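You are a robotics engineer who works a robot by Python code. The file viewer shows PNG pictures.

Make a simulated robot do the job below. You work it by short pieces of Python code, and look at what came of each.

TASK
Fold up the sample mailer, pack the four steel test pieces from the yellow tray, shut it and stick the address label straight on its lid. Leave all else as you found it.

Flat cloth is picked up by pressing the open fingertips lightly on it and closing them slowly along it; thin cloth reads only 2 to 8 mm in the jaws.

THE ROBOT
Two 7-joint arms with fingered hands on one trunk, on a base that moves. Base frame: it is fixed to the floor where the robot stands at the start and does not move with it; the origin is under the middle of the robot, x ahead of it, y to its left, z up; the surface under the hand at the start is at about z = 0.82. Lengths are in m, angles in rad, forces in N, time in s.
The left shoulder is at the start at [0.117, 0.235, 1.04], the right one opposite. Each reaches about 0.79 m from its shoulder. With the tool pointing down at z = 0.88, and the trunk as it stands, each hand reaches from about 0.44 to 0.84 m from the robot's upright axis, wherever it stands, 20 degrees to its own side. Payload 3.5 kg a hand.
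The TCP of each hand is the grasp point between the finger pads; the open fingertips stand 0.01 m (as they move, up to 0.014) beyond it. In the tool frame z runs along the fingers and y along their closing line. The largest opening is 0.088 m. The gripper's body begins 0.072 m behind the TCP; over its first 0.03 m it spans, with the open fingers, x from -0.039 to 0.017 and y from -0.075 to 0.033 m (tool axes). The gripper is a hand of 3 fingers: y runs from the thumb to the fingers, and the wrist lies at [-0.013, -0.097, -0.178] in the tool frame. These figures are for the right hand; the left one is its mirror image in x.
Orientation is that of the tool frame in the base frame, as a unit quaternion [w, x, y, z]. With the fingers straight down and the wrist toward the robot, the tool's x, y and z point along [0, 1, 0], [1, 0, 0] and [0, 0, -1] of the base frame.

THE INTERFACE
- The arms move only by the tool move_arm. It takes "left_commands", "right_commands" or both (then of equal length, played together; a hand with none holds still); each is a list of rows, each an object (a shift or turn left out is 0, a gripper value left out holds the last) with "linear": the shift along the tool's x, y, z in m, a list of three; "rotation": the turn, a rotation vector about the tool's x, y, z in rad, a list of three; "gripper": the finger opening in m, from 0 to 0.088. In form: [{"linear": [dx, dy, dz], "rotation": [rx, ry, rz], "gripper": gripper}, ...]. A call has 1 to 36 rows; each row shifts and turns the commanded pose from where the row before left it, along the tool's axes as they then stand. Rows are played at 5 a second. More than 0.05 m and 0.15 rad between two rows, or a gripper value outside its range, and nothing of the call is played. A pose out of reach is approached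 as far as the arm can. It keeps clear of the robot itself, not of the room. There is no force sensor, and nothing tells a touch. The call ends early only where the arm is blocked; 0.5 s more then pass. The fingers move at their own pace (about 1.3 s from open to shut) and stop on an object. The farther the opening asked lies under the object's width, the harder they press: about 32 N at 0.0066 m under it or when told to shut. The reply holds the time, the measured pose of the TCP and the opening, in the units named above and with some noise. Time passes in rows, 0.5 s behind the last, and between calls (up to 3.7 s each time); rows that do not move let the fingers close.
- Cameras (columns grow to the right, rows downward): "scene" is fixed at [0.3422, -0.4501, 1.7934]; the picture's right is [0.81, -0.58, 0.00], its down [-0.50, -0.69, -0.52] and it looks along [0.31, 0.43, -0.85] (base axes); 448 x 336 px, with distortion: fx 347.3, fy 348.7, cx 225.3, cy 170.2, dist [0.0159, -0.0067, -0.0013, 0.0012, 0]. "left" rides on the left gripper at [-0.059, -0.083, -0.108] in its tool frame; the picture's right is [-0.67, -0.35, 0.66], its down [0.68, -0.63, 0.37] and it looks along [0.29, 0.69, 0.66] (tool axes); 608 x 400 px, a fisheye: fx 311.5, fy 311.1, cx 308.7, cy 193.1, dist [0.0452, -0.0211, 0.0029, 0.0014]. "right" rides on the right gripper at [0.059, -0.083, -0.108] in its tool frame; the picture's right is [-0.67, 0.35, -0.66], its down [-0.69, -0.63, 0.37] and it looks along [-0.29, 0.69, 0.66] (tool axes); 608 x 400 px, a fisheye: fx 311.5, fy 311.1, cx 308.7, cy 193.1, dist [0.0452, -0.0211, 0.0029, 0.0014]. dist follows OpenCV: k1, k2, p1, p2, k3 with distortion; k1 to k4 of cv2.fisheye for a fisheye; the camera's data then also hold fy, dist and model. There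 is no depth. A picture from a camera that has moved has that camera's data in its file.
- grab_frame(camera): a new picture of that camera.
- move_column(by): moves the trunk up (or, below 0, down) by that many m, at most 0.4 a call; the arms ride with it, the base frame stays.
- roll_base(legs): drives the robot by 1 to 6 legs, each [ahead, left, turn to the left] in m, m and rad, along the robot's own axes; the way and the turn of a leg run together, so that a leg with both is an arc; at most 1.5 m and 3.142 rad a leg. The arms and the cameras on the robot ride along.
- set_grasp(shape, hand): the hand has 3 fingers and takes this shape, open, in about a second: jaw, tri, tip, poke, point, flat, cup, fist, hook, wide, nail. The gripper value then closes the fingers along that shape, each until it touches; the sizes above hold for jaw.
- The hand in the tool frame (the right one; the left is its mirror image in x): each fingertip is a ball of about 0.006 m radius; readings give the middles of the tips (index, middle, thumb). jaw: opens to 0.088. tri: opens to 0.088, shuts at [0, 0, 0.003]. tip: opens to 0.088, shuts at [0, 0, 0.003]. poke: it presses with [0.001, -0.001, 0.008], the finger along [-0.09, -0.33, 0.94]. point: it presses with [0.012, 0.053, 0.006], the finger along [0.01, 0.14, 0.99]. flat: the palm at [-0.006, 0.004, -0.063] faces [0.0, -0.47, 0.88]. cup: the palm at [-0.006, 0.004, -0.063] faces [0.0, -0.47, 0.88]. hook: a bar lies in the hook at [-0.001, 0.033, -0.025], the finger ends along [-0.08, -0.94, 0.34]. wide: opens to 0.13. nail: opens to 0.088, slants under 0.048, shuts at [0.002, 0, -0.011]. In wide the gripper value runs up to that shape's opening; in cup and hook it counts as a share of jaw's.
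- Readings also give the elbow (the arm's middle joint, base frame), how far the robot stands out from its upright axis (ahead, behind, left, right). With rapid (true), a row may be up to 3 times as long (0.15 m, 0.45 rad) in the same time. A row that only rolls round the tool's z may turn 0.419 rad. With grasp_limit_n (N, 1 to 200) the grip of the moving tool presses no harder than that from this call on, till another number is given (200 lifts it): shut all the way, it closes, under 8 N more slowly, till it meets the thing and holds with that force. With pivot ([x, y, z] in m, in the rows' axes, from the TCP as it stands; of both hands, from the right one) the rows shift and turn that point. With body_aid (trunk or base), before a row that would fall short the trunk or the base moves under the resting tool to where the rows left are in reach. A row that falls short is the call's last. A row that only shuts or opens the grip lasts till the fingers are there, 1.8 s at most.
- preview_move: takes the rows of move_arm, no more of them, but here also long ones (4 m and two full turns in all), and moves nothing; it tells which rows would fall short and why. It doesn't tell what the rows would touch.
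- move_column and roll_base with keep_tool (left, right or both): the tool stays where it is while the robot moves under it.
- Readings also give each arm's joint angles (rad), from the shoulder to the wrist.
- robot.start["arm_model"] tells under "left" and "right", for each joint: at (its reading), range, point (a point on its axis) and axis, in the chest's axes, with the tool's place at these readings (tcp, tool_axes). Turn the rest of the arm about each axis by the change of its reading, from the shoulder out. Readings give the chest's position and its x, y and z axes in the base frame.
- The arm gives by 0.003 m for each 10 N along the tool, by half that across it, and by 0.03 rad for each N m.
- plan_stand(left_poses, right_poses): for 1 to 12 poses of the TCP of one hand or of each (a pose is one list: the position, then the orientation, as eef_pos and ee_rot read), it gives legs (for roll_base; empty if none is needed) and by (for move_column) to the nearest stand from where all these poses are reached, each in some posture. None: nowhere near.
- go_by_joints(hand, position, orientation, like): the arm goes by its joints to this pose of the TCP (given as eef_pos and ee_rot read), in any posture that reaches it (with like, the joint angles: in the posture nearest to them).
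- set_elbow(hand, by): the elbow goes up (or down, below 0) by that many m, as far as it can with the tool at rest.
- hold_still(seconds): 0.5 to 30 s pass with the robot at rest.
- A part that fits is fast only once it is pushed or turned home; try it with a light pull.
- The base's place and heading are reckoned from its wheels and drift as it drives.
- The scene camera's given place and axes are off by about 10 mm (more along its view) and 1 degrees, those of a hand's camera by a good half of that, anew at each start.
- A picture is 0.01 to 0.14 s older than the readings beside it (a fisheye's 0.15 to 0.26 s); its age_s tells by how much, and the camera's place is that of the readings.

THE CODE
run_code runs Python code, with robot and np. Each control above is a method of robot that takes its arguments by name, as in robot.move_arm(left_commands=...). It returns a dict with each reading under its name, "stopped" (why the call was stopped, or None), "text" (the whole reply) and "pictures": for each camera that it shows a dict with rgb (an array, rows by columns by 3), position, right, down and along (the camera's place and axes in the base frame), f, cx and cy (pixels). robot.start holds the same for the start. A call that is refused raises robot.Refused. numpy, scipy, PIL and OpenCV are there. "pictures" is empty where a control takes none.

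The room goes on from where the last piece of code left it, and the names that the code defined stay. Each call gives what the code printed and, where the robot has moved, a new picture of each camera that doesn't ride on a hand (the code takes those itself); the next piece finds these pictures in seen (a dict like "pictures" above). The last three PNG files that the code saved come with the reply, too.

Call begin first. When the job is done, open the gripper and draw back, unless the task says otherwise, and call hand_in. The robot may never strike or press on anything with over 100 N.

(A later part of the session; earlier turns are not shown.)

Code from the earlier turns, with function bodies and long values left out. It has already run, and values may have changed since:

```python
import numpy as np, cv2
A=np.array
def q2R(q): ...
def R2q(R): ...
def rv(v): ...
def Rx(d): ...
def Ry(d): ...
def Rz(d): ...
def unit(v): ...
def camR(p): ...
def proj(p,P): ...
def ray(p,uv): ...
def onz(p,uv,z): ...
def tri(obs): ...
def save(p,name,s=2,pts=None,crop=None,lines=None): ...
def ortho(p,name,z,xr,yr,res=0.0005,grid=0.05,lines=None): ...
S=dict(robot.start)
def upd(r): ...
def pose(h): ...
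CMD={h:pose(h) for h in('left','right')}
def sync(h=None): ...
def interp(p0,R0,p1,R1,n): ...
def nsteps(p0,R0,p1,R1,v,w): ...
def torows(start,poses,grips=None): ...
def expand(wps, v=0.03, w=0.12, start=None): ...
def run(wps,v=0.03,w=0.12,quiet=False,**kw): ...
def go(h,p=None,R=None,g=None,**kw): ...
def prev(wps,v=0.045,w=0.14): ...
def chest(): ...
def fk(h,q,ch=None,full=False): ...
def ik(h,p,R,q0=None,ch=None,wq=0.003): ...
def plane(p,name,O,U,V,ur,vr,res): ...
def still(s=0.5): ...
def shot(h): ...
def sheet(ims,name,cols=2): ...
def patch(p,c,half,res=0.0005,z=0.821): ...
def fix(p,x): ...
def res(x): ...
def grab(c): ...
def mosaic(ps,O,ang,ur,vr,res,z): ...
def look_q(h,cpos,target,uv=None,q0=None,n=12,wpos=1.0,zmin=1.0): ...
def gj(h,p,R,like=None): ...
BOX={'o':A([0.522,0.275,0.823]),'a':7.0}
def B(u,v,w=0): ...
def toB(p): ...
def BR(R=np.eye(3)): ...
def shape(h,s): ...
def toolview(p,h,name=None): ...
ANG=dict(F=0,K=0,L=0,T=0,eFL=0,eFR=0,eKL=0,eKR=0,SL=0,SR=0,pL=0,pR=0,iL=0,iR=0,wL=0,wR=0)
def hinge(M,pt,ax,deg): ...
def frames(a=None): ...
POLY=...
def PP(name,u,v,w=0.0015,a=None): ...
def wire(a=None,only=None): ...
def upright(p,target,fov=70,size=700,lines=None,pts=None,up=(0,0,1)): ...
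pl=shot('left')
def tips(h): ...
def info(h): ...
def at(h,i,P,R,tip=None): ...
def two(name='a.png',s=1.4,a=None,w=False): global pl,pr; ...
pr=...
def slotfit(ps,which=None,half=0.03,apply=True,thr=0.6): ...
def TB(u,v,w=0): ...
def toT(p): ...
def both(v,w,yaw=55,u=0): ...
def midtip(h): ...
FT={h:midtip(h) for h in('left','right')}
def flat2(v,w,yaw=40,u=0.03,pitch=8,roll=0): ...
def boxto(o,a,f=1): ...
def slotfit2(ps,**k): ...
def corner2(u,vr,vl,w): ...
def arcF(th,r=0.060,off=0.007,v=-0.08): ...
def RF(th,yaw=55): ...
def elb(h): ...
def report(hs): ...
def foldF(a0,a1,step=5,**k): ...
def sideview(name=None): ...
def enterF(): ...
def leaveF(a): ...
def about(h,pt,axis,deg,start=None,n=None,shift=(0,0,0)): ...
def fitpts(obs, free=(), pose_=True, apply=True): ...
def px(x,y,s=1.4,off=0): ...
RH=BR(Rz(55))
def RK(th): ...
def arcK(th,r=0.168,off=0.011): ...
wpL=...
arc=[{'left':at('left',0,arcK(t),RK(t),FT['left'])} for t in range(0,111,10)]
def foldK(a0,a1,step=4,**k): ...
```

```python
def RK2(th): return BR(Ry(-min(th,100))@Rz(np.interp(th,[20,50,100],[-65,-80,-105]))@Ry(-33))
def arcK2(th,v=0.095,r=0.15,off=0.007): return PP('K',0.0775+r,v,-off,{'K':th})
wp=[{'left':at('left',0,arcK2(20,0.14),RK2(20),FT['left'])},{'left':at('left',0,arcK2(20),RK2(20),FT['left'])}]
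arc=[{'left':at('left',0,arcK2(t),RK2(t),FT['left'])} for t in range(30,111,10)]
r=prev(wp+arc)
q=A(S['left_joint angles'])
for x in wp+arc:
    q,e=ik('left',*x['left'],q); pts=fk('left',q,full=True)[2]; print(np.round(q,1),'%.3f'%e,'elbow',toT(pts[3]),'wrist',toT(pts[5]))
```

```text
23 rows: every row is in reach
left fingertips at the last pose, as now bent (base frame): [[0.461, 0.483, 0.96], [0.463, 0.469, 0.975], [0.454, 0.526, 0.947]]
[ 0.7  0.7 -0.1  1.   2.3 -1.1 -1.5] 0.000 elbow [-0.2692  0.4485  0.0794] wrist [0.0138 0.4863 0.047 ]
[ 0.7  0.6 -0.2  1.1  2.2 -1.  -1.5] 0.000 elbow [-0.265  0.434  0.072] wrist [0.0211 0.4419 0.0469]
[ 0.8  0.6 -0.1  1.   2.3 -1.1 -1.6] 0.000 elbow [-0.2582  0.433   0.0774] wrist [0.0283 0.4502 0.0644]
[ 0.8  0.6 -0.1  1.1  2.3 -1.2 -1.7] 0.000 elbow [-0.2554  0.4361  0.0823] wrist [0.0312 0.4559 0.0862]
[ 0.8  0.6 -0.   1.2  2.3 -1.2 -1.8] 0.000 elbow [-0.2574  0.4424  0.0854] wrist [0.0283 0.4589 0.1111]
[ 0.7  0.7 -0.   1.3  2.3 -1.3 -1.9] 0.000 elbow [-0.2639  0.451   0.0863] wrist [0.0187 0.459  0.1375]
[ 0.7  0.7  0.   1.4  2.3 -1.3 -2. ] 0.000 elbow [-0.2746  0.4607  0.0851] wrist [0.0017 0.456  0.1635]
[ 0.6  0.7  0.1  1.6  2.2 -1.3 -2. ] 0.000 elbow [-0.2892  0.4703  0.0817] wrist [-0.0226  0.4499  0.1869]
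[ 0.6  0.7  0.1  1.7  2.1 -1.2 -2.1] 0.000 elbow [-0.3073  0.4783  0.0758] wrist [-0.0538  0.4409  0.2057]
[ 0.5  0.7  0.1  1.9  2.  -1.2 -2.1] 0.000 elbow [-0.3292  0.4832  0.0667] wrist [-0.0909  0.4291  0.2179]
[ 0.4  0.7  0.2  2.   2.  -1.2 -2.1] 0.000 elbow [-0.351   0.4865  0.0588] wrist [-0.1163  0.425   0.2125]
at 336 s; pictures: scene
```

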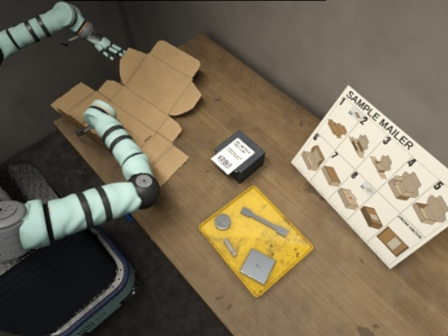

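```python
lib5=r'''
def handsph(h,tp=None,shp=None):
    tp=A(S[h+'_fingertips'] if tp is None else tp,float).copy(); m=1 if h=='right' else -1; tp[:,0]*=m
    shp=shp or S[h+'_shape']
    L=[('cam',(0.066,-0.094,-0.122),.026),('cam',(0.035,-0.07,-0.12),.012),('flange',(-0.01,-0.048,-0.122),.034),('wrist',(-0.012,-0.075,-0.155),.035),('wrist',(-0.013,-0.097,-0.178),.046)]
    for x in(-0.009,0.007):
        L+=[('palm',(x,-0.03,-0.098),.014),('palm',(x,-0.012,-0.088),.013),('palm',(x,0.006,-0.08),.011),('palm',(x,0.022,-0.071),.009)]
    def chain(name,a,b,Ln,sgn,r0,r1):
        a=A(a);c=np.linalg.norm(b-a); hgt=0.5*np.sqrt(max(Ln**2-c*c,0))*0.85; d=(b-a)/c; n=unit(sgn*A([0,d[2],-d[1]]))
        for t in np.linspace(0,1,9):
            L.append((name+('tip' if t>0.8 else ''),a+(b-a)*t+n*hgt*4*t*(1-t),r0+(r1-r0)*min(1,t*1.4)))
    chain('idx',(0.009,0.028,-0.068),tp[0],0.078,1,.008,.006); chain('mid',(-0.009,0.028,-0.068),tp[1],0.082,1,.008,.006)
    chain('thb',(0.012,-0.02,-0.078),tp[2],0.083,-1,.016,.006)
    return [n for n,_,_ in L],A([c for _,c,_ in L])*[m,1,1],A([r for _,_,r in L])
def polydist(P,poly):
    poly=A(poly,float); a=poly; b=np.roll(poly,-1,0); d=b-a
    t=np.clip(((P[:,None,:2]-a)*d).sum(-1)/(d*d).sum(-1),0,1); e=np.linalg.norm(P[:,None,:2]-(a+t[...,None]*d),axis=-1).min(1)
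    ins=A([cv2.pointPolygonTest((poly*1000).astype(np.float32),(float(x*1000),float(y*1000)),False)>0 for x,y in P[:,:2]])
    return np.hypot(np.where(ins,0,e),P[:,2]-0.0015)-0.0015
def boxdist(P,lo,hi_): return np.linalg.norm(np.maximum(np.maximum(A(lo)-P,P-A(hi_)),0),axis=1)
def clear(h,pR,a=None,tp=None,thr=0.008,other=None,tag=''):
    n,C,r=handsph(h,tp); W=pR[0]+C@pR[1].T; Pb=toB(W); T=frames(a); out={}
    def add(k,d):
        for nn,dd in zip(n,d):
            if dd<thr: out[nn+'-'+k]=min(out.get(nn+'-'+k,9),dd)
    for k,poly in POLY.items():
        Mi=np.linalg.inv(T[k]); add(k,polydist(Pb@Mi[:3,:3].T+Mi[:3,3],poly)-r)
    Pt=toT(W); add('table',boxdist(Pt,(-0.197,-2,-0.04),(0.47,0.292,0))-r)
    add('DISP',boxdist(Pt,(0.112,-0.335,0),(0.225,-0.215,0.072))-r); add('LABEL',boxdist(Pt,(0.075,-0.32,0.066),(0.2,-0.236,0.078))-r)
    if other is not None:
        o='left' if h=='right' else 'right'; n2,C2,r2=handsph(o); W2=other[0]+C2@other[1].T
        add('OTHERHAND',(np.linalg.norm(W[:,None]-W2[None],axis=-1)-r2).min(1)-r-0.02)
    print(tag,{k:int(round(v*1000)) for k,v in out.items()})
'''
open('lib5.py','w').write(lib5); exec(lib5)
for x,t in zip(wp+arc,[20,20]+list(range(30,111,10))): clear('left',x['left'],{'K':t},other=CMD['right'],tag=t)
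for t in (90,105,112): clear('right',pose('right'),{'K':t},thr=0.02,tag=t)
```

```text
20 {'cam-iL': 7, 'idx-wL': -6, 'idxtip-wL': -3, 'mid-wL': -7, 'midtip-wL': -4}
20 {'idx-L': -4, 'idxtip-L': -3, 'mid-L': -1, 'midtip-L': -4, 'cam-iL': -5, 'palm-wL': -2, 'idx-wL': -6, 'idxtip-wL': -2, 'mid-wL': -7, 'midtip-wL': -3, 'thbtip-wL': 4, 'thb-table': 4}
30 {'idx-L': -2, 'idxtip-L': -3, 'mid-L': -2, 'midtip-L': -4, 'cam-iL': 4, 'palm-wL': -4, 'idx-wL': -6, 'idxtip-wL': -2, 'mid-wL': -7, 'midtip-wL': -3, 'thbtip-wL': 4}
40 {'idx-L': -1, 'idxtip-L': -3, 'mid-L': -2, 'midtip-L': -4, 'palm-wL': -7, 'idx-wL': -6, 'idxtip-wL': -3, 'mid-wL': -7, 'midtip-wL': -2, 'thbtip-wL': 4}
50 {'idx-L': 0, 'idxtip-L': -3, 'mid-L': -3, 'midtip-L': -4, 'palm-wL': -7, 'idx-wL': -7, 'idxtip-wL': -3, 'mid-wL': -7, 'midtip-wL': -2, 'thbtip-wL': 4}
60 {'idx-L': 1, 'idxtip-L': -3, 'mid-L': -3, 'midtip-L': -4, 'palm-wL': -7, 'idx-wL': -7, 'idxtip-wL': -3, 'mid-wL': -7, 'midtip-wL': -1, 'thbtip-wL': 4}
70 {'idx-L': 2, 'idxtip-L': -3, 'mid-L': -4, 'midtip-L': -4, 'palm-wL': -8, 'idx-wL': -7, 'idxtip-wL': -3, 'mid-wL': -7, 'midtip-wL': 0, 'thbtip-wL': 4}
80 {'idx-L': 2, 'idxtip-L': -2, 'mid-L': -5, 'midtip-L': -4, 'palm-wL': -9, 'idx-wL': -7, 'idxtip-wL': -3, 'mid-wL': -7, 'midtip-wL': 0, 'thbtip-wL': 4}
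90 {'idx-L': 3, 'idxtip-L': -2, 'mid-L': -6, 'midtip-L': -4, 'palm-wL': -9, 'idx-wL': -7, 'idxtip-wL': -3, 'mid-wL': -7, 'midtip-wL': 1, 'thbtip-wL': 4}
100 {'idx-L': 3, 'idxtip-L': -2, 'mid-L': -7, 'midtip-L': -4, 'palm-wL': -9, 'idx-wL': -7, 'idxtip-wL': -3, 'mid-wL': -7, 'midtip-wL': 2, 'thbtip-wL': 4}
110 {'idx-L': 3, 'idxtip-L': -3, 'mid-L': -5, 'midtip-L': -2, 'palm-wL': -9, 'idx-wL': -9, 'idxtip-wL': -4, 'mid-wL': -9, 'midtip-wL': 3, 'thbtip-wL': 0}
90 {'idx-base': 18, 'idxtip-base': -2, 'mid-base': 19, 'midtip-base': -2, 'thb-base': 18, 'thbtip-base': -2, 'idxtip-table': 1, 'midtip-table': 1, 'thbtip-table': 1}
105 {'idx-base': 18, 'idxtip-base': -2, 'mid-base': 19, 'midtip-base': -2, 'thb-base': 18, 'thbtip-base': -2, 'idxtip-table': 1, 'midtip-table': 1, 'thbtip-table': 1}
112 {'idx-base': 18, 'idxtip-base': -2, 'mid-base': 19, 'midtip-base': -2, 'thb-base': 18, 'thbtip-base': -2, 'flange-L': 18, 'wrist-L': 10, 'wrist-T': 10, 'idxtip-table': 1, 'midtip-table': 1, 'thbtip-table': 1}
at 336 s; pictures: none, as the robot has not moved
```

```python
def RK2(th): return BR(Ry(-np.interp(th,[26,50,110],[12,50,106]))@Rz(np.interp(th,[26,50,100],[-72,-82,-105]))@Ry(-np.interp(th,[26,45],[27,40])))
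def arcK2(th,r=0.16,off=0.008): return PP('K',0.0775+r,np.interp(th,[26,34,45],[0.135,0.11,0.09]),-off,{'K':th})
def WK(t): return {'left':at('left',0,arcK2(t),RK2(t),FT['left'])}
for t in (26,30,34,40,45,60,90,108): clear('left',WK(t)['left'],{'K':t,'wL':8},tag=t)
r=prev([WK(t) for t in range(26,111,6)])
if 'every row' in r['text']:
    run([WK(t) for t in np.arange(26,66,3)],w=0.07); info('left'); info('right'); two(w=True,a={'K':65})
```

```text
26 {'idx-wL': -7, 'idxtip-wL': -1, 'mid-wL': -6, 'midtip-wL': 4, 'thbtip-wL': 1}
30 {'idx-wL': -7, 'idxtip-wL': -1, 'mid-wL': -7, 'midtip-wL': 2, 'thbtip-wL': 0}
34 {'idxtip-L': 5, 'midtip-L': 4, 'palm-wL': 5, 'idx-wL': -9, 'idxtip-wL': -2, 'mid-wL': -6, 'midtip-wL': 0, 'thbtip-wL': 2}
40 {'idx-L': 4, 'idxtip-L': -1, 'mid-L': 3, 'midtip-L': -2, 'palm-wL': 2, 'idx-wL': -8, 'idxtip-wL': -2, 'mid-wL': -5, 'midtip-wL': -2, 'thbtip-wL': 7}
45 {'idx-L': -4, 'idxtip-L': -1, 'mid-L': -4, 'midtip-L': -2, 'palm-wL': 7, 'idx-wL': -8, 'idxtip-wL': 1, 'mid-wL': -5, 'midtip-wL': 3}
60 {'idx-L': -2, 'idxtip-L': 0, 'mid-L': -5, 'midtip-L': -2, 'palm-wL': 8, 'idx-wL': -7, 'idxtip-wL': 1, 'mid-wL': -5, 'midtip-wL': 4}
90 {'idx-L': -1, 'idxtip-L': -1, 'mid-L': -4, 'midtip-L': -2, 'idx-wL': -7, 'idxtip-wL': 0, 'mid-wL': -5, 'midtip-wL': 6}
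108 {'idx-L': 0, 'idxtip-L': -1, 'mid-L': -4, 'midtip-L': -2, 'idx-wL': -7, 'idxtip-wL': -1, 'mid-wL': -5, 'midtip-wL': 7}
22 rows: every row is in reach
left fingertips at the last pose, as now bent (base frame): [[0.461, 0.478, 0.97], [0.46, 0.463, 0.984], [0.46, 0.522, 0.959]]
left B [214.3 142.3 110.6] err [-0.6 -0.9 -1. ] rerr [-0.4 -0.2  0.1] g 0.0001 elb z 0.93 clear 0.19 [ 0.8  0.7 -0.   1.2  2.4 -1.4 -2. ] 
left tcp [214.3 142.3 110.6] cmd [215.  143.3 111.6] tips [[147.7, 93.4, 133.2], [155.9, 85.3, 150.7], [144.9, 130.7, 106.5]] g 0.0001
right tcp [-10.4  23.3   9. ] cmd [-12.   20.    3.5] tips [[13.5, 65.1, 7.1], [27.0, 59.7, 7.0], [-39.1, -17.8, 6.1]] g 0.0868
at 343 s; pictures: scene, a.png
```

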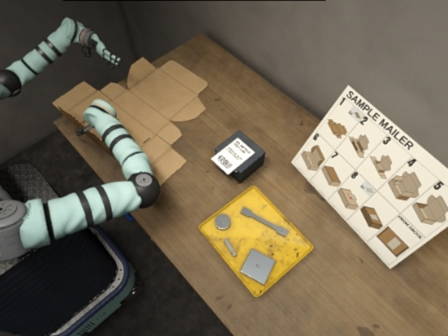

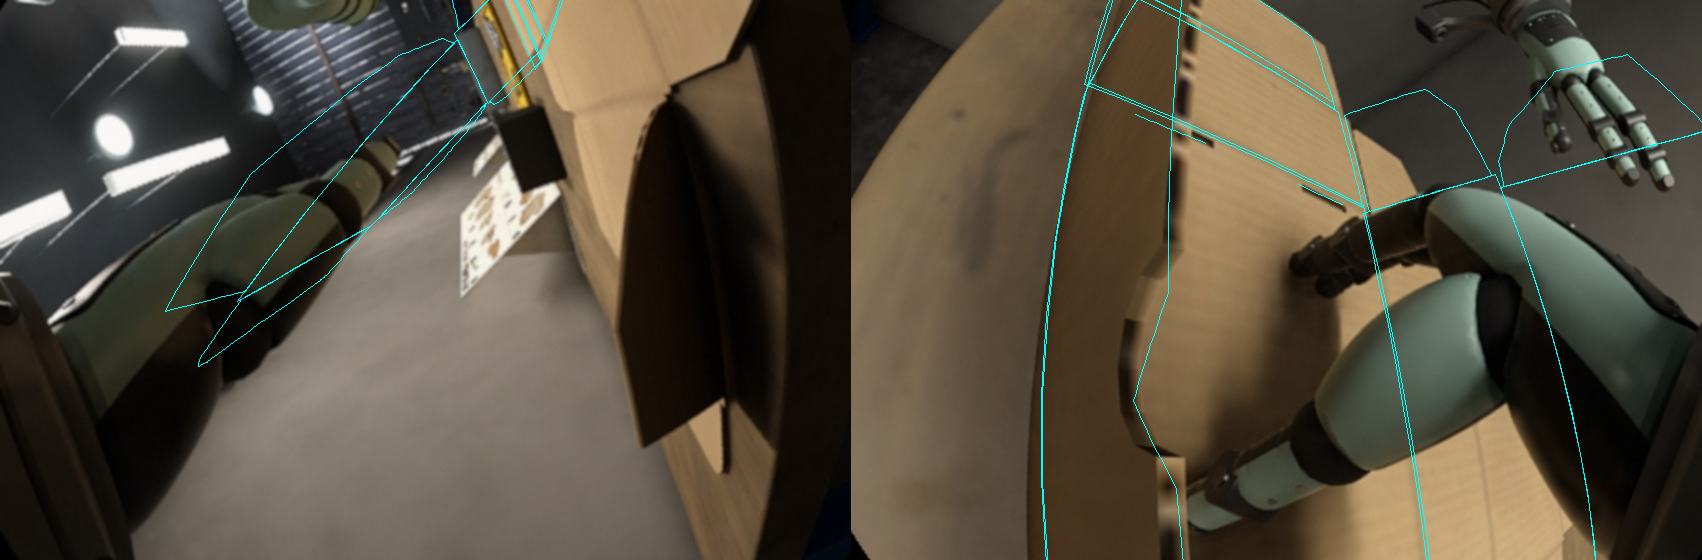

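```python
go('left',B(0.12,0.25,0.12),BR(Rz(-65)@Ry(-10)))
two('a.png'); 
def view(p,tg,fov=70,size=1000,a=None,only=None,w=True):
    global VW
    VW=upright(p,B(*tg),fov,size); return save(VW,None,1,lines=wire(a,only) if w else None)
view(pl,(0.18,0.05,0.02),80,1200,{'K':10,'wL':40}).save('b.png')
```

```text
left B [118.  250.2 119.2] err [-2.   0.2 -0.8] rerr [-0.3 -0.  -0. ] g 0.0001 elb z 1.06 clear 0.38 [ 0.8  1.4 -0.5  1.6  2.3 -1.2 -0.4]
at 347 s; pictures: scene, a.png, b.png
```

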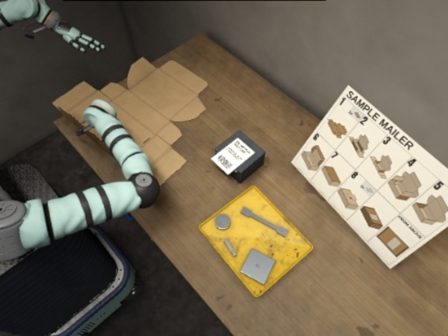

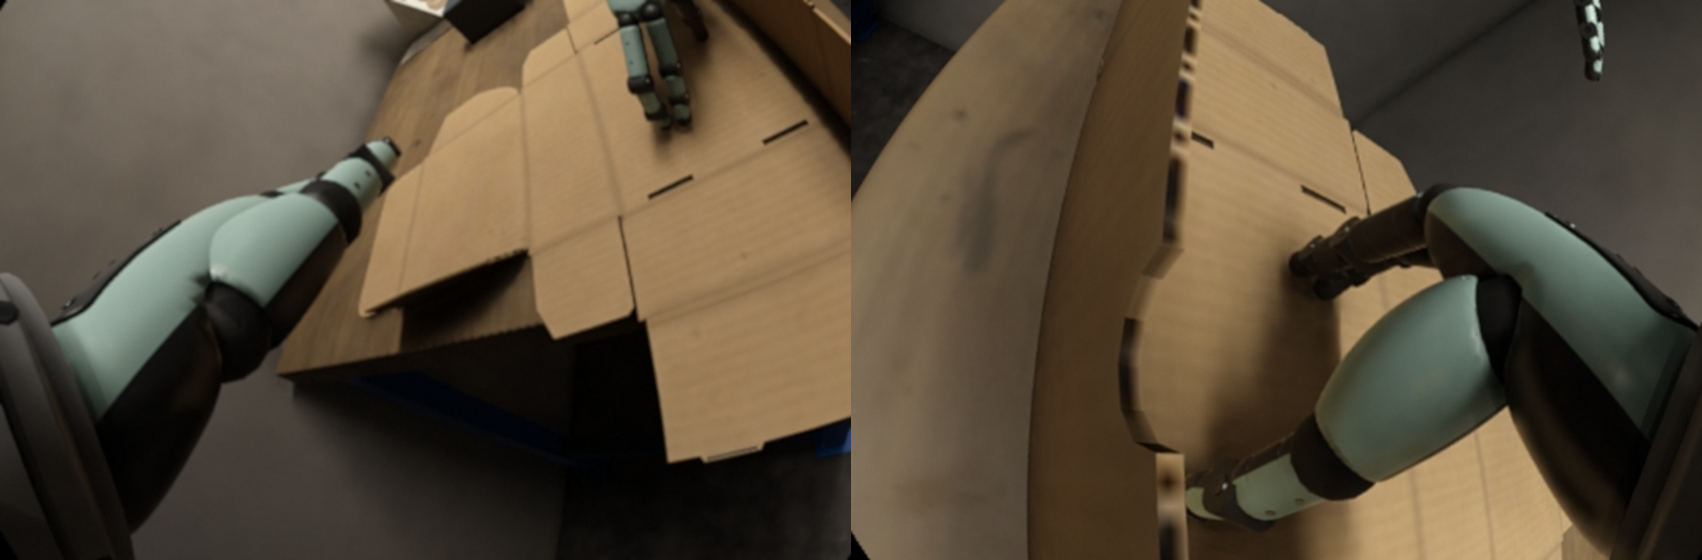

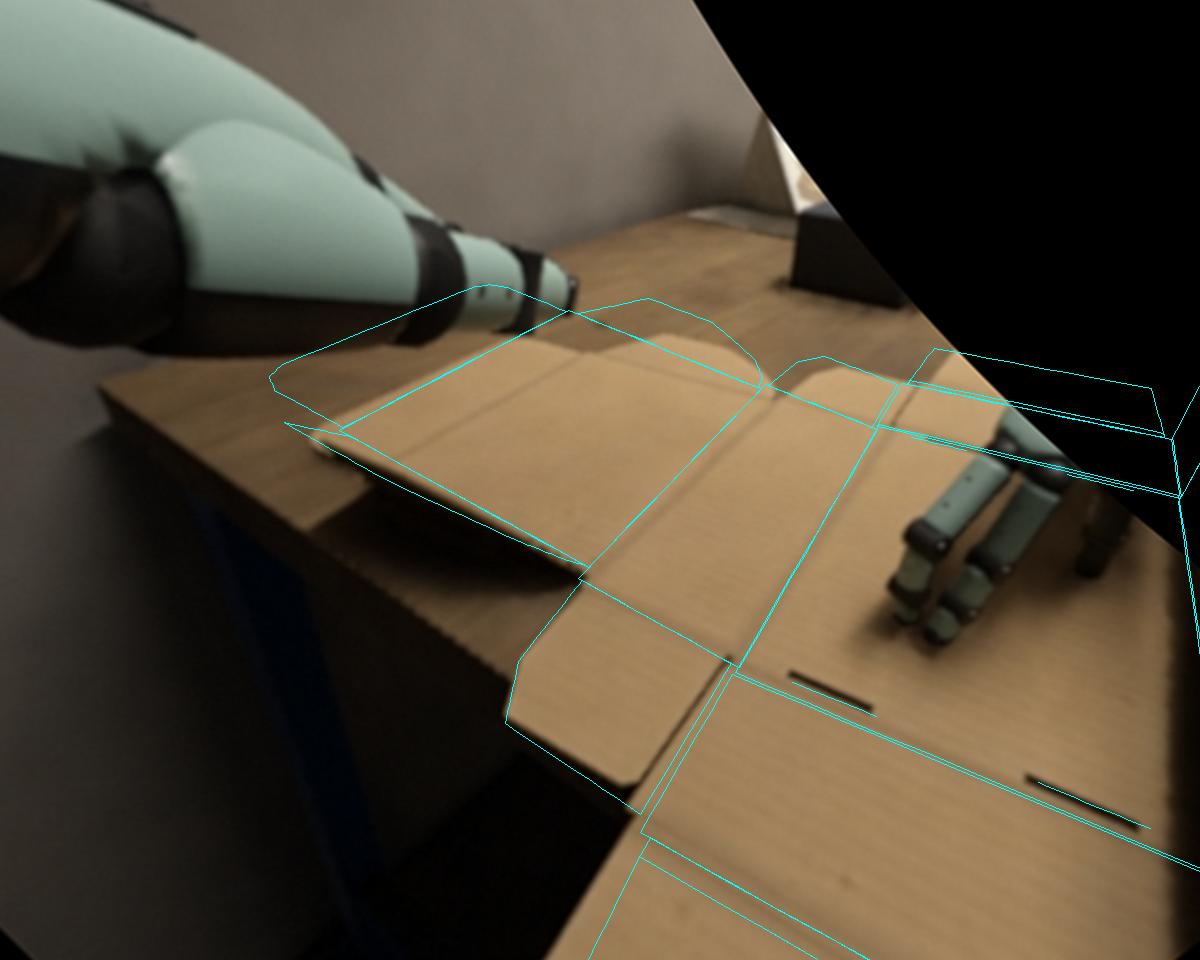

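```python
ANG['wL']=42; ANG['K']=1
go('right',CMD['right'][0]+[0,0,0.11],quiet=True)
for h in('left','right'): shape(h,'poke')
run([both(0.14,0.17,52,0.01)])
two(w=True); slotfit2([pl,pr],half=0.02)
PK={h:A(S[h+'_fingertips'][0]) for h in('left','right')}; print(PK)
```

```text
left poke [[-0.0022, 0.0036, 0.0041], [0.0078, -0.0033, -0.0373], [-0.0093, 0.0029, -0.0315]] 0.0001
right poke [[0.0015, 0.0054, 0.0038], [-0.0082, -0.0025, -0.0365], [0.01, 0.0001, -0.0325]] 0.0
left B [  7.8 139.6 170.7] err [-2.2 -0.4  0.7] rerr [0.1 0.1 0.2] g 0.0001 elb z 1.12 clear 0.41 [ 1.2  1.5 -0.7  2.2  1.9 -1.3  0.7] 
right B [  10.2 -139.9  169.4] err [ 0.2  0.1 -0.6] rerr [ 0.1 -0.  -0.1] g 0.0 elb z 1.11 clear 0.29 [ 1.5  1.1 -0.9  1.9  1.9 -1.3  0.5] 
left 1 1 0.94 [ 2. -3.] | left 1 -1 0.92 [-9.  -3.5] | left -1 1 0.91 [2.5 1. ] | left -1 -1 0.94 [-8.5  0. ] | right 1 1 0.94 [4. 0.] | right 1 -1 0.92 [-7. -3.] | right -1 1 0.91 [4. 4.] | right -1 -1 0.93 [-7.   1.5] | 
shift [-2.6112 -1.0124 -2.8038] res [ 1.1  0.1  1.1  0.9  0.7  0.1  0.7  1.4 -0.9 -2.9 -0.9  0.4 -0.8 -2.9 -0.8 -0.1]
{'o': array([0.4555, 0.3744, 0.824 ]), 'a': np.float64(13.734394476699084)}
table [-0.0535  0.107   0.    ] 6.534394476699084
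{'left': array([-0.0021, -0.001 ,  0.0017]), 'right': array([0.0012, 0.0009, 0.002 ])}
at 356 s; pictures: scene, a.png
```

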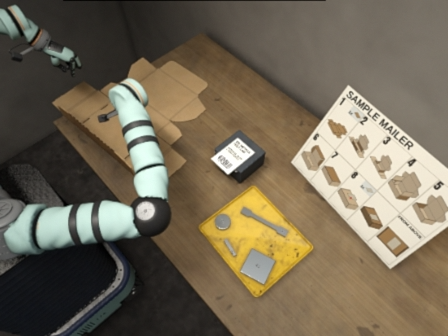

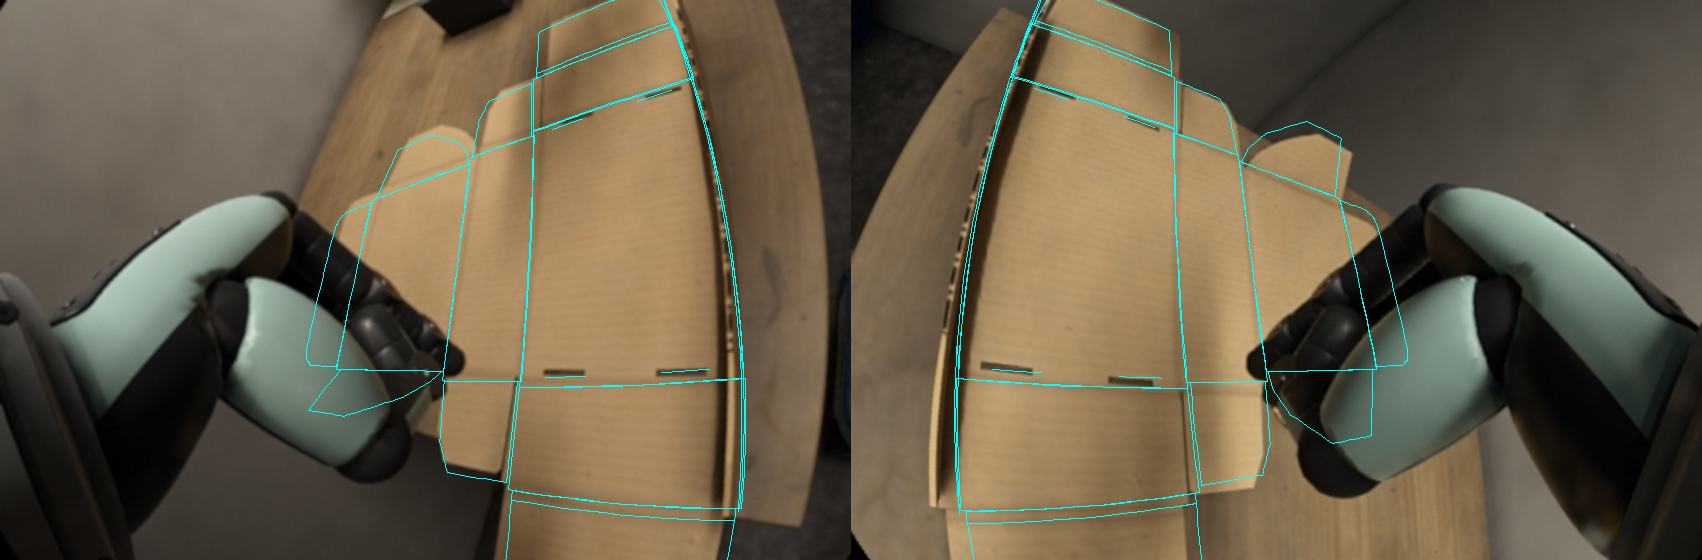

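```python
pin=(-0.035,0.085)
RLp=BR(Rz(-80)); RRp=BR(Rz(35))
a1=at('left',0,(*pin,0.0035),RLp,PK['left']); clear('left',a1,thr=0.012)
a2=at('right',0,(-0.088,-0.25,0.005),RRp,PK['right']); clear('right',a2,thr=0.012)
run([{'left':at('left',0,(*pin,0.11),RLp,PK['left']),'right':at('right',0,(-0.088,-0.25,0.14),RRp,PK['right'])}])
run([{'left':at('left',0,(*pin,0.018),RLp,PK['left']),'right':at('right',0,(-0.088,-0.25,0.018),RRp,PK['right'])}],v=0.02)
if elb('right')>0.11:
    run([{'left':a1,'right':a2}],v=0.004); info('left'); info('right')
two(w=True)
```

```text
{'idx-base': 10, 'idxtip-base': -6, 'idxtip-table': -3}
 {'idxtip-iR': 8, 'idxtip-table': -1}
left B [-33.4  82.2 111.7] err [-0.6 -2.1  0. ] rerr [-0.1 -0.2 -0.1] g 0.0001 elb z 1.07 clear 0.35 [ 1.1  1.2 -0.7  2.2  2.  -1.3  0.2] 
right B [ -89.4 -250.8  139.9] err [-1.4  0.7 -2.1] rerr [ 0.2 -0.2  0.2] g 0.0 elb z 1.15 clear 0.36 [ 1.2  1.7 -0.8  2.4  1.8 -1.1  0.7] 
left B [-33.2  81.8  19.7] err [-0.4 -2.6 -0. ] rerr [-0.1 -0.2  0. ] g 0.0001 elb z 1.01 clear 0.31 [ 0.9  1.1 -0.8  2.1  1.7 -1.2  0.1] 
right B [ -87.8 -249.5   18.1] err [ 0.3  2.  -1.9] rerr [ 0.2 -0.2  0.2] g 0.0 elb z 1.08 clear 0.29 [ 0.9  1.5 -0.9  2.4  1.2 -0.9  0.8] 
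left B [-32.5  81.5   8. ] err [ 0.2 -2.9  2.8] rerr [-0.  -0.4 -0.1] g 0.0001 elb z 1.00 clear 0.30 [ 0.9  1.1 -0.8  2.1  1.7 -1.2  0.1] 
right B [ -87.9 -251.2    6.2] err [ 0.1  0.3 -0.8] rerr [ 0.3 -0.2  0.2] g 0.0 elb z 1.08 clear 0.28 [ 0.9  1.5 -1.   2.4  1.2 -0.9  0.8] 
left tcp [-32.5  81.5   8. ] cmd [-32.8  84.4   5.2] tips [[-34.5, 83.5, 6.8], [-25.5, 85.4, 47.7], [-38.5, 83.7, 41.4]] g 0.0001
right tcp [ -87.9 -251.2    6.2] cmd [ -88.  -251.5    7. ] tips [[-87.9, -249.7, 4.2], [-85.9, -260.0, 44.5], [-93.1, -248.9, 40.3]] g 0.0
at 362 s; pictures: scene, a.png
```

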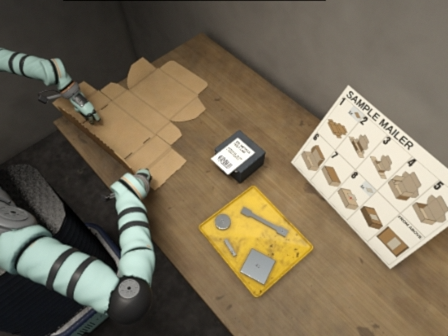

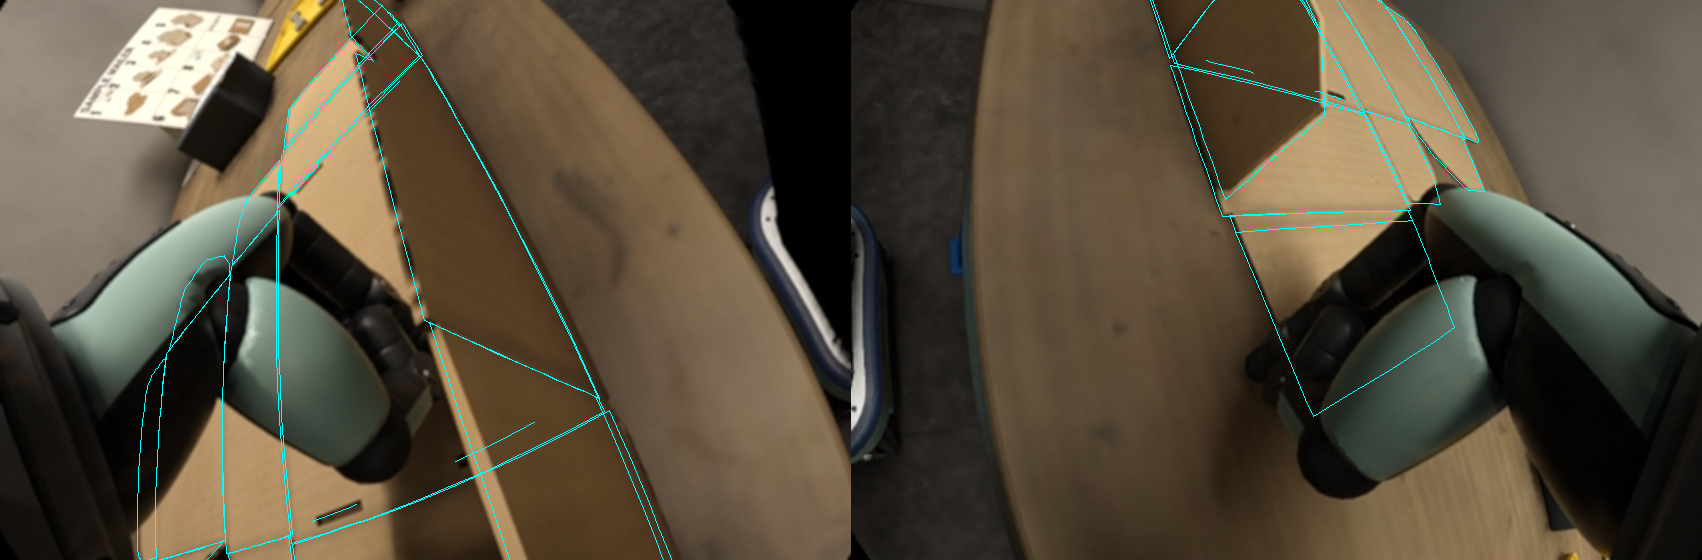

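```python
run([{'right':at('right',0,(-0.076,-0.25,0.005),RRp,PK['right'])}],v=0.004,quiet=True)
w1=about('right',(*pin,0),(0,0,1),19.5,n=20); w2=about('left',(*pin,0),(0,0,1),10,n=20)
run([{**x,**y} for x,y in zip(w1,w2)]); info('left'); info('right')
c=B(*pin); BOX['o']=c+Rz(19)@(BOX['o']-c); BOX['a']+=19
run([{'left':(CMD['left'][0]+[0,0,0.11],None),'right':(CMD['right'][0]+[-0.005,0,0.12],None)}],quiet=True)
run([both(0.14,0.17,52,0.02)])
two(w=True); slotfit2([pl,pr],half=0.025)
```

```text
left B [-33.7  82.5   9.1] err [-1.  -2.2  3.9] rerr [-0.3  0.  -0.1] g 0.0001 elb z 1.00 clear 0.31 [ 0.9  1.1 -0.8  2.2  1.5 -1.2  0.3] 
right B [  37.8 -245.5    6.4] err [-0.8  0.4 -0.6] rerr [ 0.1  0.1 -0.1] g 0.0 elb z 1.04 clear 0.23 [ 1.1  1.1 -1.   1.7  1.8 -1.  -0.1] 
left tcp [-33.7  82.5   9.1] cmd [-32.7  84.8   5.2] tips [[-33.6, 79.7, 6.5], [-27.2, 87.7, 48.8], [-39.7, 83.8, 42.5]] g 0.0001
right tcp [  37.8 -245.5    6.4] cmd [  38.6 -245.9    7. ] tips [[38.0, -242.3, 3.2], [42.8, -253.1, 44.7], [33.1, -244.3, 40.5]] g 0.0
left B [ 18.8 139.7 171. ] err [-1.2 -0.3  1. ] rerr [-0.4 -0.2  0. ] g 0.0001 elb z 1.14 clear 0.43 [ 1.2  1.5 -0.7  2.3  1.8 -1.4  1.1] 
right B [  19.9 -138.7  169.3] err [-0.1  1.3 -0.7] rerr [ 0.1  0.1 -0.2] g 0.0 elb z 1.11 clear 0.29 [ 1.6  0.8 -1.   1.4  2.2 -1.4 -0. ] 
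left 1 1 0.95 [0. 1.] | left 1 -1 0.95 [5.5 0.5] | left -1 1 0.67 [ 1.5 -1. ] | left -1 -1 0.77 [ 6.5 -1.5] | right 1 1 0.97 [2.5 1.5] | right 1 -1 0.96 [ 7.5 -1.5] | right -1 1 0.65 [ 3.  -0.5] | right -1 -1 0.77 [ 8.  -3.5] | 
shift [ 4.1654 -0.6323  1.2927] res [ 1.9 -0.5  1.4  0.1  0.4 -0.3  0.5  0.2 -0.6 -1.  -0.6  2.1 -1.1 -0.8 -1.   2.2]
{'o': array([0.4806, 0.3978, 0.824 ]), 'a': np.float64(34.027058116013684)}
table [-0.0257  0.1271  0.    ] 26.827058116013685
at 371 s; pictures: scene, a.png
```

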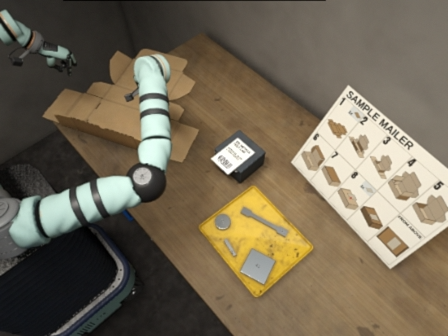

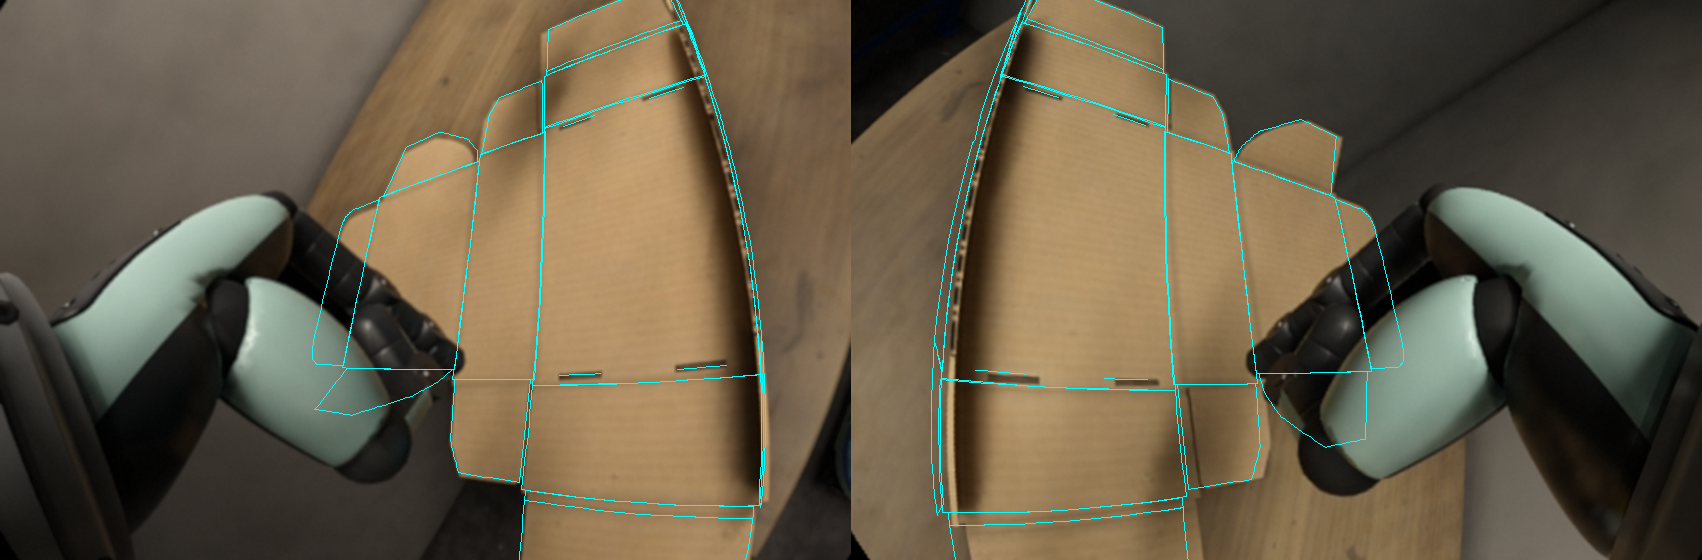

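```python
shape('right','jaw'); shape('left','flat')
run([{'right':(None,None,0.088),'left':(None,None,0.088)}],quiet=True); still(0.5); FT['left']=midtip('left')
RH=BR(Rz(52))
run([{'right':(B(-0.008,0.025,0.12),RH)},{'right':(B(-0.008,0.025,0.016),RH)}],v=0.02,quiet=True)
go('right',B(-0.008,0.025,0.0035),v=0.004); info('right')
RW=BR(Rz(-85)@Ry(-5))
def WW(f): return {'left':at('left',0,PP('wL',0.246,0.161,0.009,{'wL':f}),RW,FT['left'])}
wp=[{'left':at('left',0,(0.246,0.125,0.10),RW,FT['left'])}]+[WW(f) for f in range(60,-21,-10)]
for f in (60,30,0,-20): clear('left',WW(f)['left'],{'wL':min(f,42)},other=CMD['right'],tag=f)
r=prev(wp)
if 'every row' in r['text']:
    run(wp[:1]); run(wp[1:]); info('left'); two('a.png',w=True,a={'wL':-18})
    go('left',CMD['left'][0]+Rz(BOX['a'])@A([0,0.02,0.05])); two('b.png',w=True,a={'wL':0})
```

```text
right jaw [[0.0037, 0.0453, 0.0038], [-0.009, 0.045, 0.0035], [-0.0006, -0.0468, 0.0015]] 0.0795
left flat [[-0.0082, 0.0764, -0.0144], [0.0087, 0.083, -0.0109], [-0.0364, 0.0459, -0.038]] 0.0001
right B [-7.5 26.   8.1] err [0.5 1.  4.6] rerr [ 1.  -0.4 -0. ] g 0.0846 elb z 1.02 clear 0.20 [ 1.4  0.5 -1.2  1.6  1.6 -1.   0.2] 
right tcp [-7.5 26.   8.1] cmd [-8.  25.   3.5] tips [[18.1, 66.4, 5.9], [30.2, 59.7, 5.0], [-38.9, -14.3, 5.8]] g 0.0846
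60 {}
30 {'idxtip-wL': -3, 'midtip-wL': 3}
0 {'idxtip-wL': 0, 'midtip-wL': 0}
-20 {'idxtip-wL': 1, 'midtip-wL': -1}
15 rows: every row is in reach
left fingertips at the last pose, as now bent (base frame): [[0.583, 0.665, 0.815], [0.604, 0.668, 0.816], [0.544, 0.674, 0.835]]
left B [236.4 205.2  75.9] err [-2.3 -1.5  0.1] rerr [-0.1 -0.2  0. ] g 0.0001 elb z 1.04 clear 0.32 [ 1.1  1.1 -0.6  1.1  2.3 -1.5 -0.6] 
left B [237.1 240.6 -28.9] err [-1.8 -1.4  2.6] rerr [-0.4 -0.3  0.1] g 0.0001 elb z 0.99 clear 0.29 [ 0.9  1.  -0.5  1.   2.3 -1.4 -0.8] 
left tcp [237.1 240.6 -28.9] cmd [238.9 242.  -31.5] tips [[234.4, 161.5, -0.4], [253.7, 154.4, -3.6], [206.5, 193.8, 15.1]] g 0.0001
left B [236.8 260.3  19.8] err [-2.1 -1.7  1.3] rerr [-0.1 -0.1  0. ] g 0.0001 elb z 1.02 clear 0.31 [ 0.9  1.1 -0.5  1.   2.3 -1.5 -0.7]
at 387 s; pictures: scene, a.png, b.png
```

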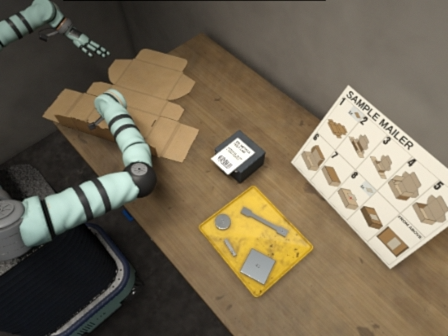

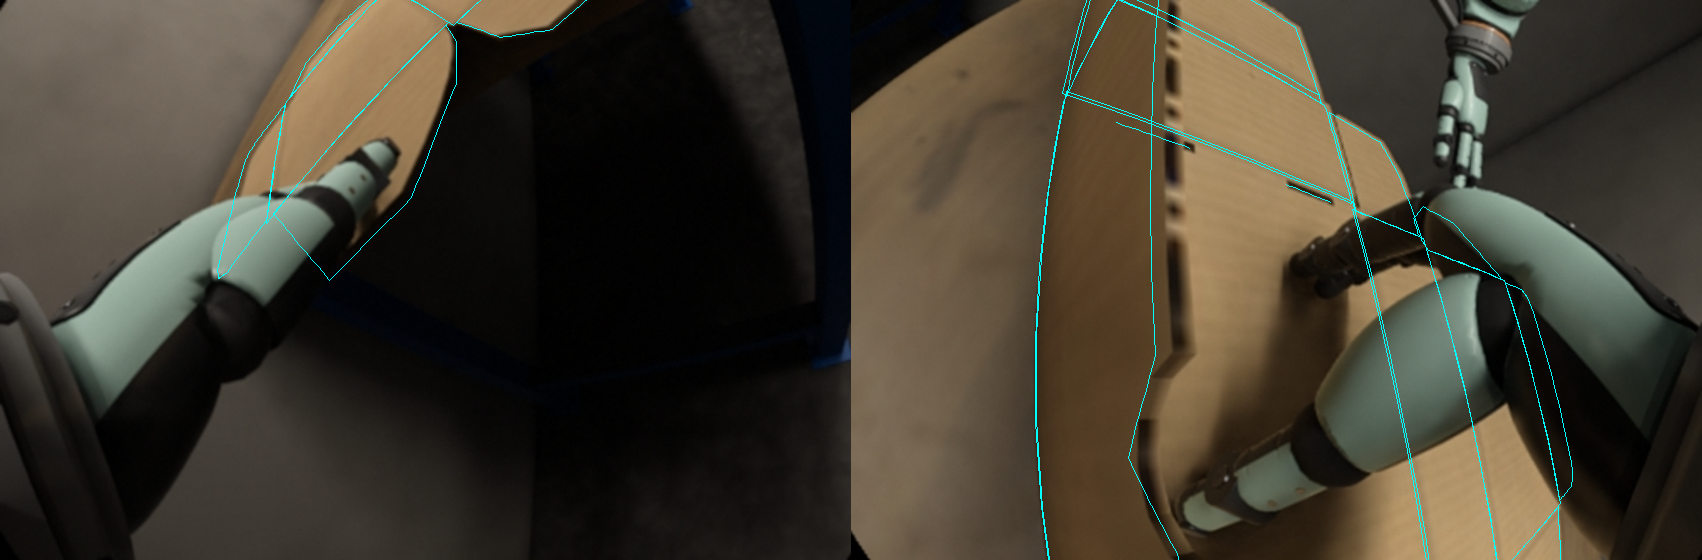

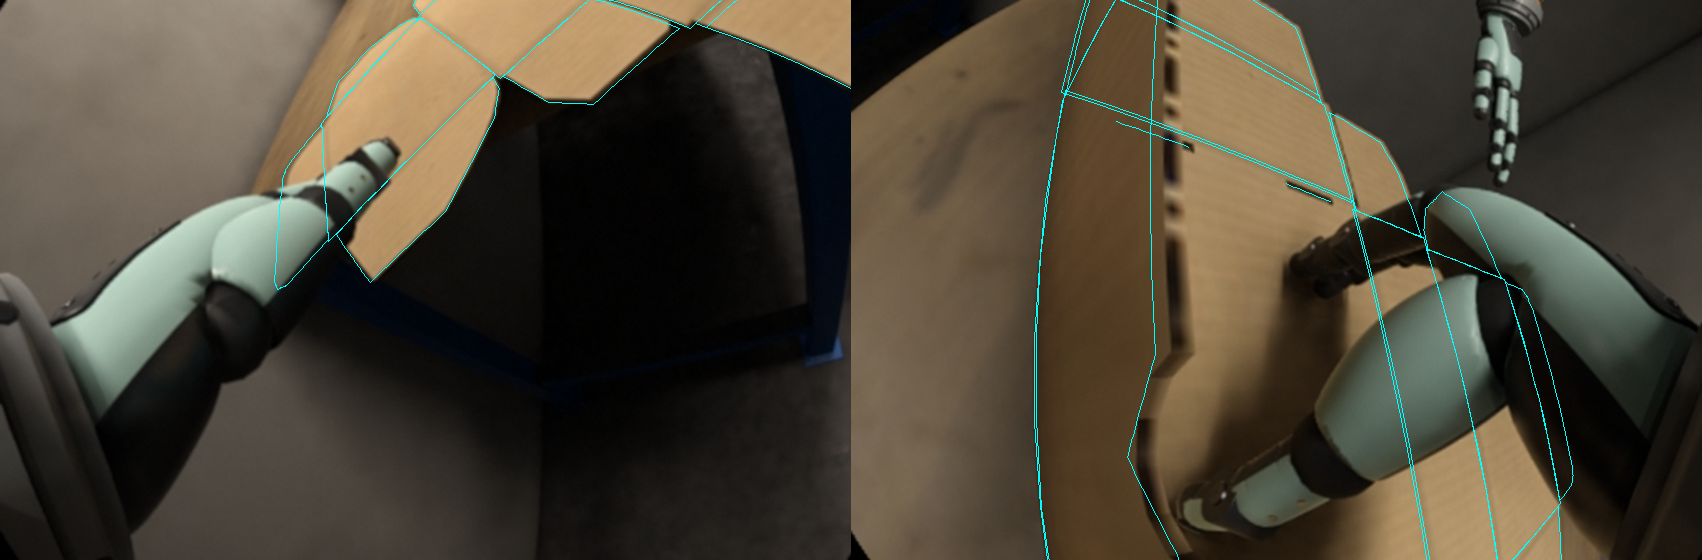

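```python
ANG.update(wL=2,F=91,K=0)
def RK2(th): return BR(Ry(-th)@Rz(np.interp(th,[0,50,100],[-72,-85,-105]))@Ry(-43))
def arcK2(th,off=0.007,dv=0): return PP('K',0.0775+np.interp(th,[10,50],[0.165,0.15]),np.interp(th,[5,25],[0.089,0.075])+dv,-off,{'K':th})
def WK(t,**k): return {'left':at('left',0,arcK2(t,**k),RK2(t),FT['left'])}
pre=[{'left':at('left',0,(0.22,0.22,0.04),BR(Rz(-72)@Ry(-25)),FT['left'])},{'left':at('left',0,(0.215,0.205,-0.02),RK2(0),FT['left'])},WK(0,off=0.02)]
for x in pre: clear('left',x['left'])
for t in (0,10,30,60,90,110): clear('left',WK(t)['left'],{'K':t},other=CMD['right'],tag=t)
clear('right',pose('right'),{'K':112,'L':8},thr=0.015)
r=prev(pre+[WK(t) for t in range(0,111,10)])
```

```text
{}
 {}
 {'idx-L': 2, 'idxtip-L': 5, 'mid-L': 7, 'idx-wL': -1, 'idxtip-wL': 7, 'mid-wL': 7}
0 {'idx-L': -3, 'idxtip-L': -7, 'mid-L': -6, 'midtip-L': -5, 'palm-wL': 3, 'idx-wL': -8, 'idxtip-wL': -1, 'mid-wL': -6, 'midtip-wL': 2}
10 {'idx-L': -3, 'idxtip-L': -7, 'mid-L': -6, 'midtip-L': -5, 'palm-wL': 3, 'idx-wL': -8, 'idxtip-wL': 2, 'mid-wL': -7, 'midtip-wL': 6}
30 {'idx-L': -3, 'idxtip-L': -7, 'mid-L': -7, 'midtip-L': -5, 'palm-wL': 2, 'idx-wL': -7, 'mid-wL': -7}
60 {'idx-L': -3, 'idxtip-L': -7, 'mid-L': -7, 'midtip-L': -5, 'palm-wL': 2, 'idx-wL': -7, 'mid-wL': -7}
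90 {'idx-L': -3, 'idxtip-L': -7, 'mid-L': -7, 'midtip-L': -5, 'palm-wL': 2, 'idx-wL': -7, 'idxtip-wL': 7, 'mid-wL': -7}
110 {'idx-L': -3, 'idxtip-L': -7, 'mid-L': -7, 'midtip-L': -5, 'palm-wL': 2, 'idx-wL': -7, 'idxtip-wL': 7, 'mid-wL': -7}
 {'idxtip-base': -2, 'midtip-base': -2, 'thbtip-base': -3, 'flange-L': 6, 'wrist-L': -8, 'wrist-T': -8, 'wrist-wR': 14, 'idxtip-table': 1, 'midtip-table': 1, 'thbtip-table': 0}
32 rows: every row is in reach
left fingertips at the last pose, as now bent (base frame): [[0.463, 0.484, 0.959], [0.465, 0.469, 0.974], [0.451, 0.526, 0.95]]
at 387 s; pictures: scene
```

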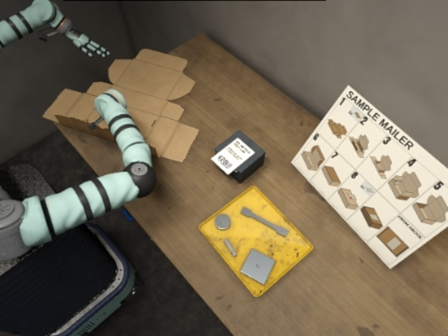

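```python
def RK2(th): return BR(Ry(-th)@Rz(np.interp(th,[0,50,100],[-74,-85,-105]))@Ry(-51))
def WK(t,off=0.009): return {'left':at('left',0,arcK2(t,off=off),RK2(t),FT['left'])}
pre=[{'left':at('left',0,(0.22,0.22,0.04),BR(Rz(-72)@Ry(-25)),FT['left'])},{'left':at('left',0,(0.215,0.205,-0.022),RK2(0),FT['left'])},WK(0,off=0.022)]
for t in (0,30,90): clear('left',WK(t)['left'],{'K':t},tag=t)
r=prev(pre+[WK(t) for t in range(0,111,10)])
if 'every row' in r['text']:
    ok=run(pre[:2],v=0.02) and run(pre[2:],v=0.012); info('left'); info('right'); two('a.png',w=True)
    if ok:
        run([WK(t) for t in np.arange(0,46,3)]); info('left'); info('right'); two('b.png',w=True,a={'K':43})
```

```text
0 {'idx-L': -3, 'idxtip-L': -4, 'mid-L': -2, 'midtip-L': -2, 'idx-wL': -7, 'idxtip-wL': -1, 'mid-wL': -2, 'midtip-wL': 3}
30 {'idx-L': -7, 'idxtip-L': -4, 'mid-L': -2, 'midtip-L': -2, 'idx-wL': -8, 'mid-wL': 0}
90 {'idx-L': -6, 'idxtip-L': -4, 'mid-L': -2, 'midtip-L': -2, 'idx-wL': -7, 'idxtip-wL': 7, 'mid-wL': 0}
33 rows: every row is in reach
left fingertips at the last pose, as now bent (base frame): [[0.464, 0.485, 0.96], [0.466, 0.47, 0.975], [0.457, 0.529, 0.952]]
left B [202.1 242.6 -97.5] err [-1.8 -0.5  0.3] rerr [ 0.  -0.  -0.1] g 0.0001 elb z 0.88 clear 0.21 [ 0.6  0.6  0.2  0.7  2.6 -1.6 -1.4] 
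left B [230.1 125.3 -98.4] err [-1.4 -1.7 -0.6] rerr [ 0.3  0.1 -0.1] g 0.0001 elb z 0.89 clear 0.14 [ 0.8  0.5  0.2  0.5  2.4 -1.4 -1.6] 
left tcp [230.1 125.3 -98.4] cmd [231.5 127.  -97.8] tips [[229.6, 89.7, -20.6], [250.6, 85.0, -18.6], [196.6, 116.2, -36.3]] g 0.0001
right tcp [-8.4 27.   8.5] cmd [-8.  25.   3.5] tips [[17.3, 67.3, 6.6], [29.6, 60.8, 7.0], [-38.6, -9.8, 6.0]] g 0.0802
left B [241.4 113.8  44.5] err [-1.5 -0.6 -0.3] rerr [-0.2  0.2  0.4] g 0.0001 elb z 0.89 clear 0.15 [ 0.8  0.5  0.3  1.   2.3 -1.5 -1.8] 
left tcp [241.4 113.8  44.5] cmd [242.9 114.4  44.8] tips [[183.3, 77.7, 94.6], [194.9, 70.7, 110.8], [173.2, 110.3, 64.4]] g 0.0001
right tcp [-8.1 27.5  8.7] cmd [-8.  25.   3.5] tips [[17.6, 67.8, 6.7], [29.9, 61.3, 7.1], [-37.1, -6.9, 6.2]] g 0.0762
at 400 s; pictures: scene, a.png, b.png
```

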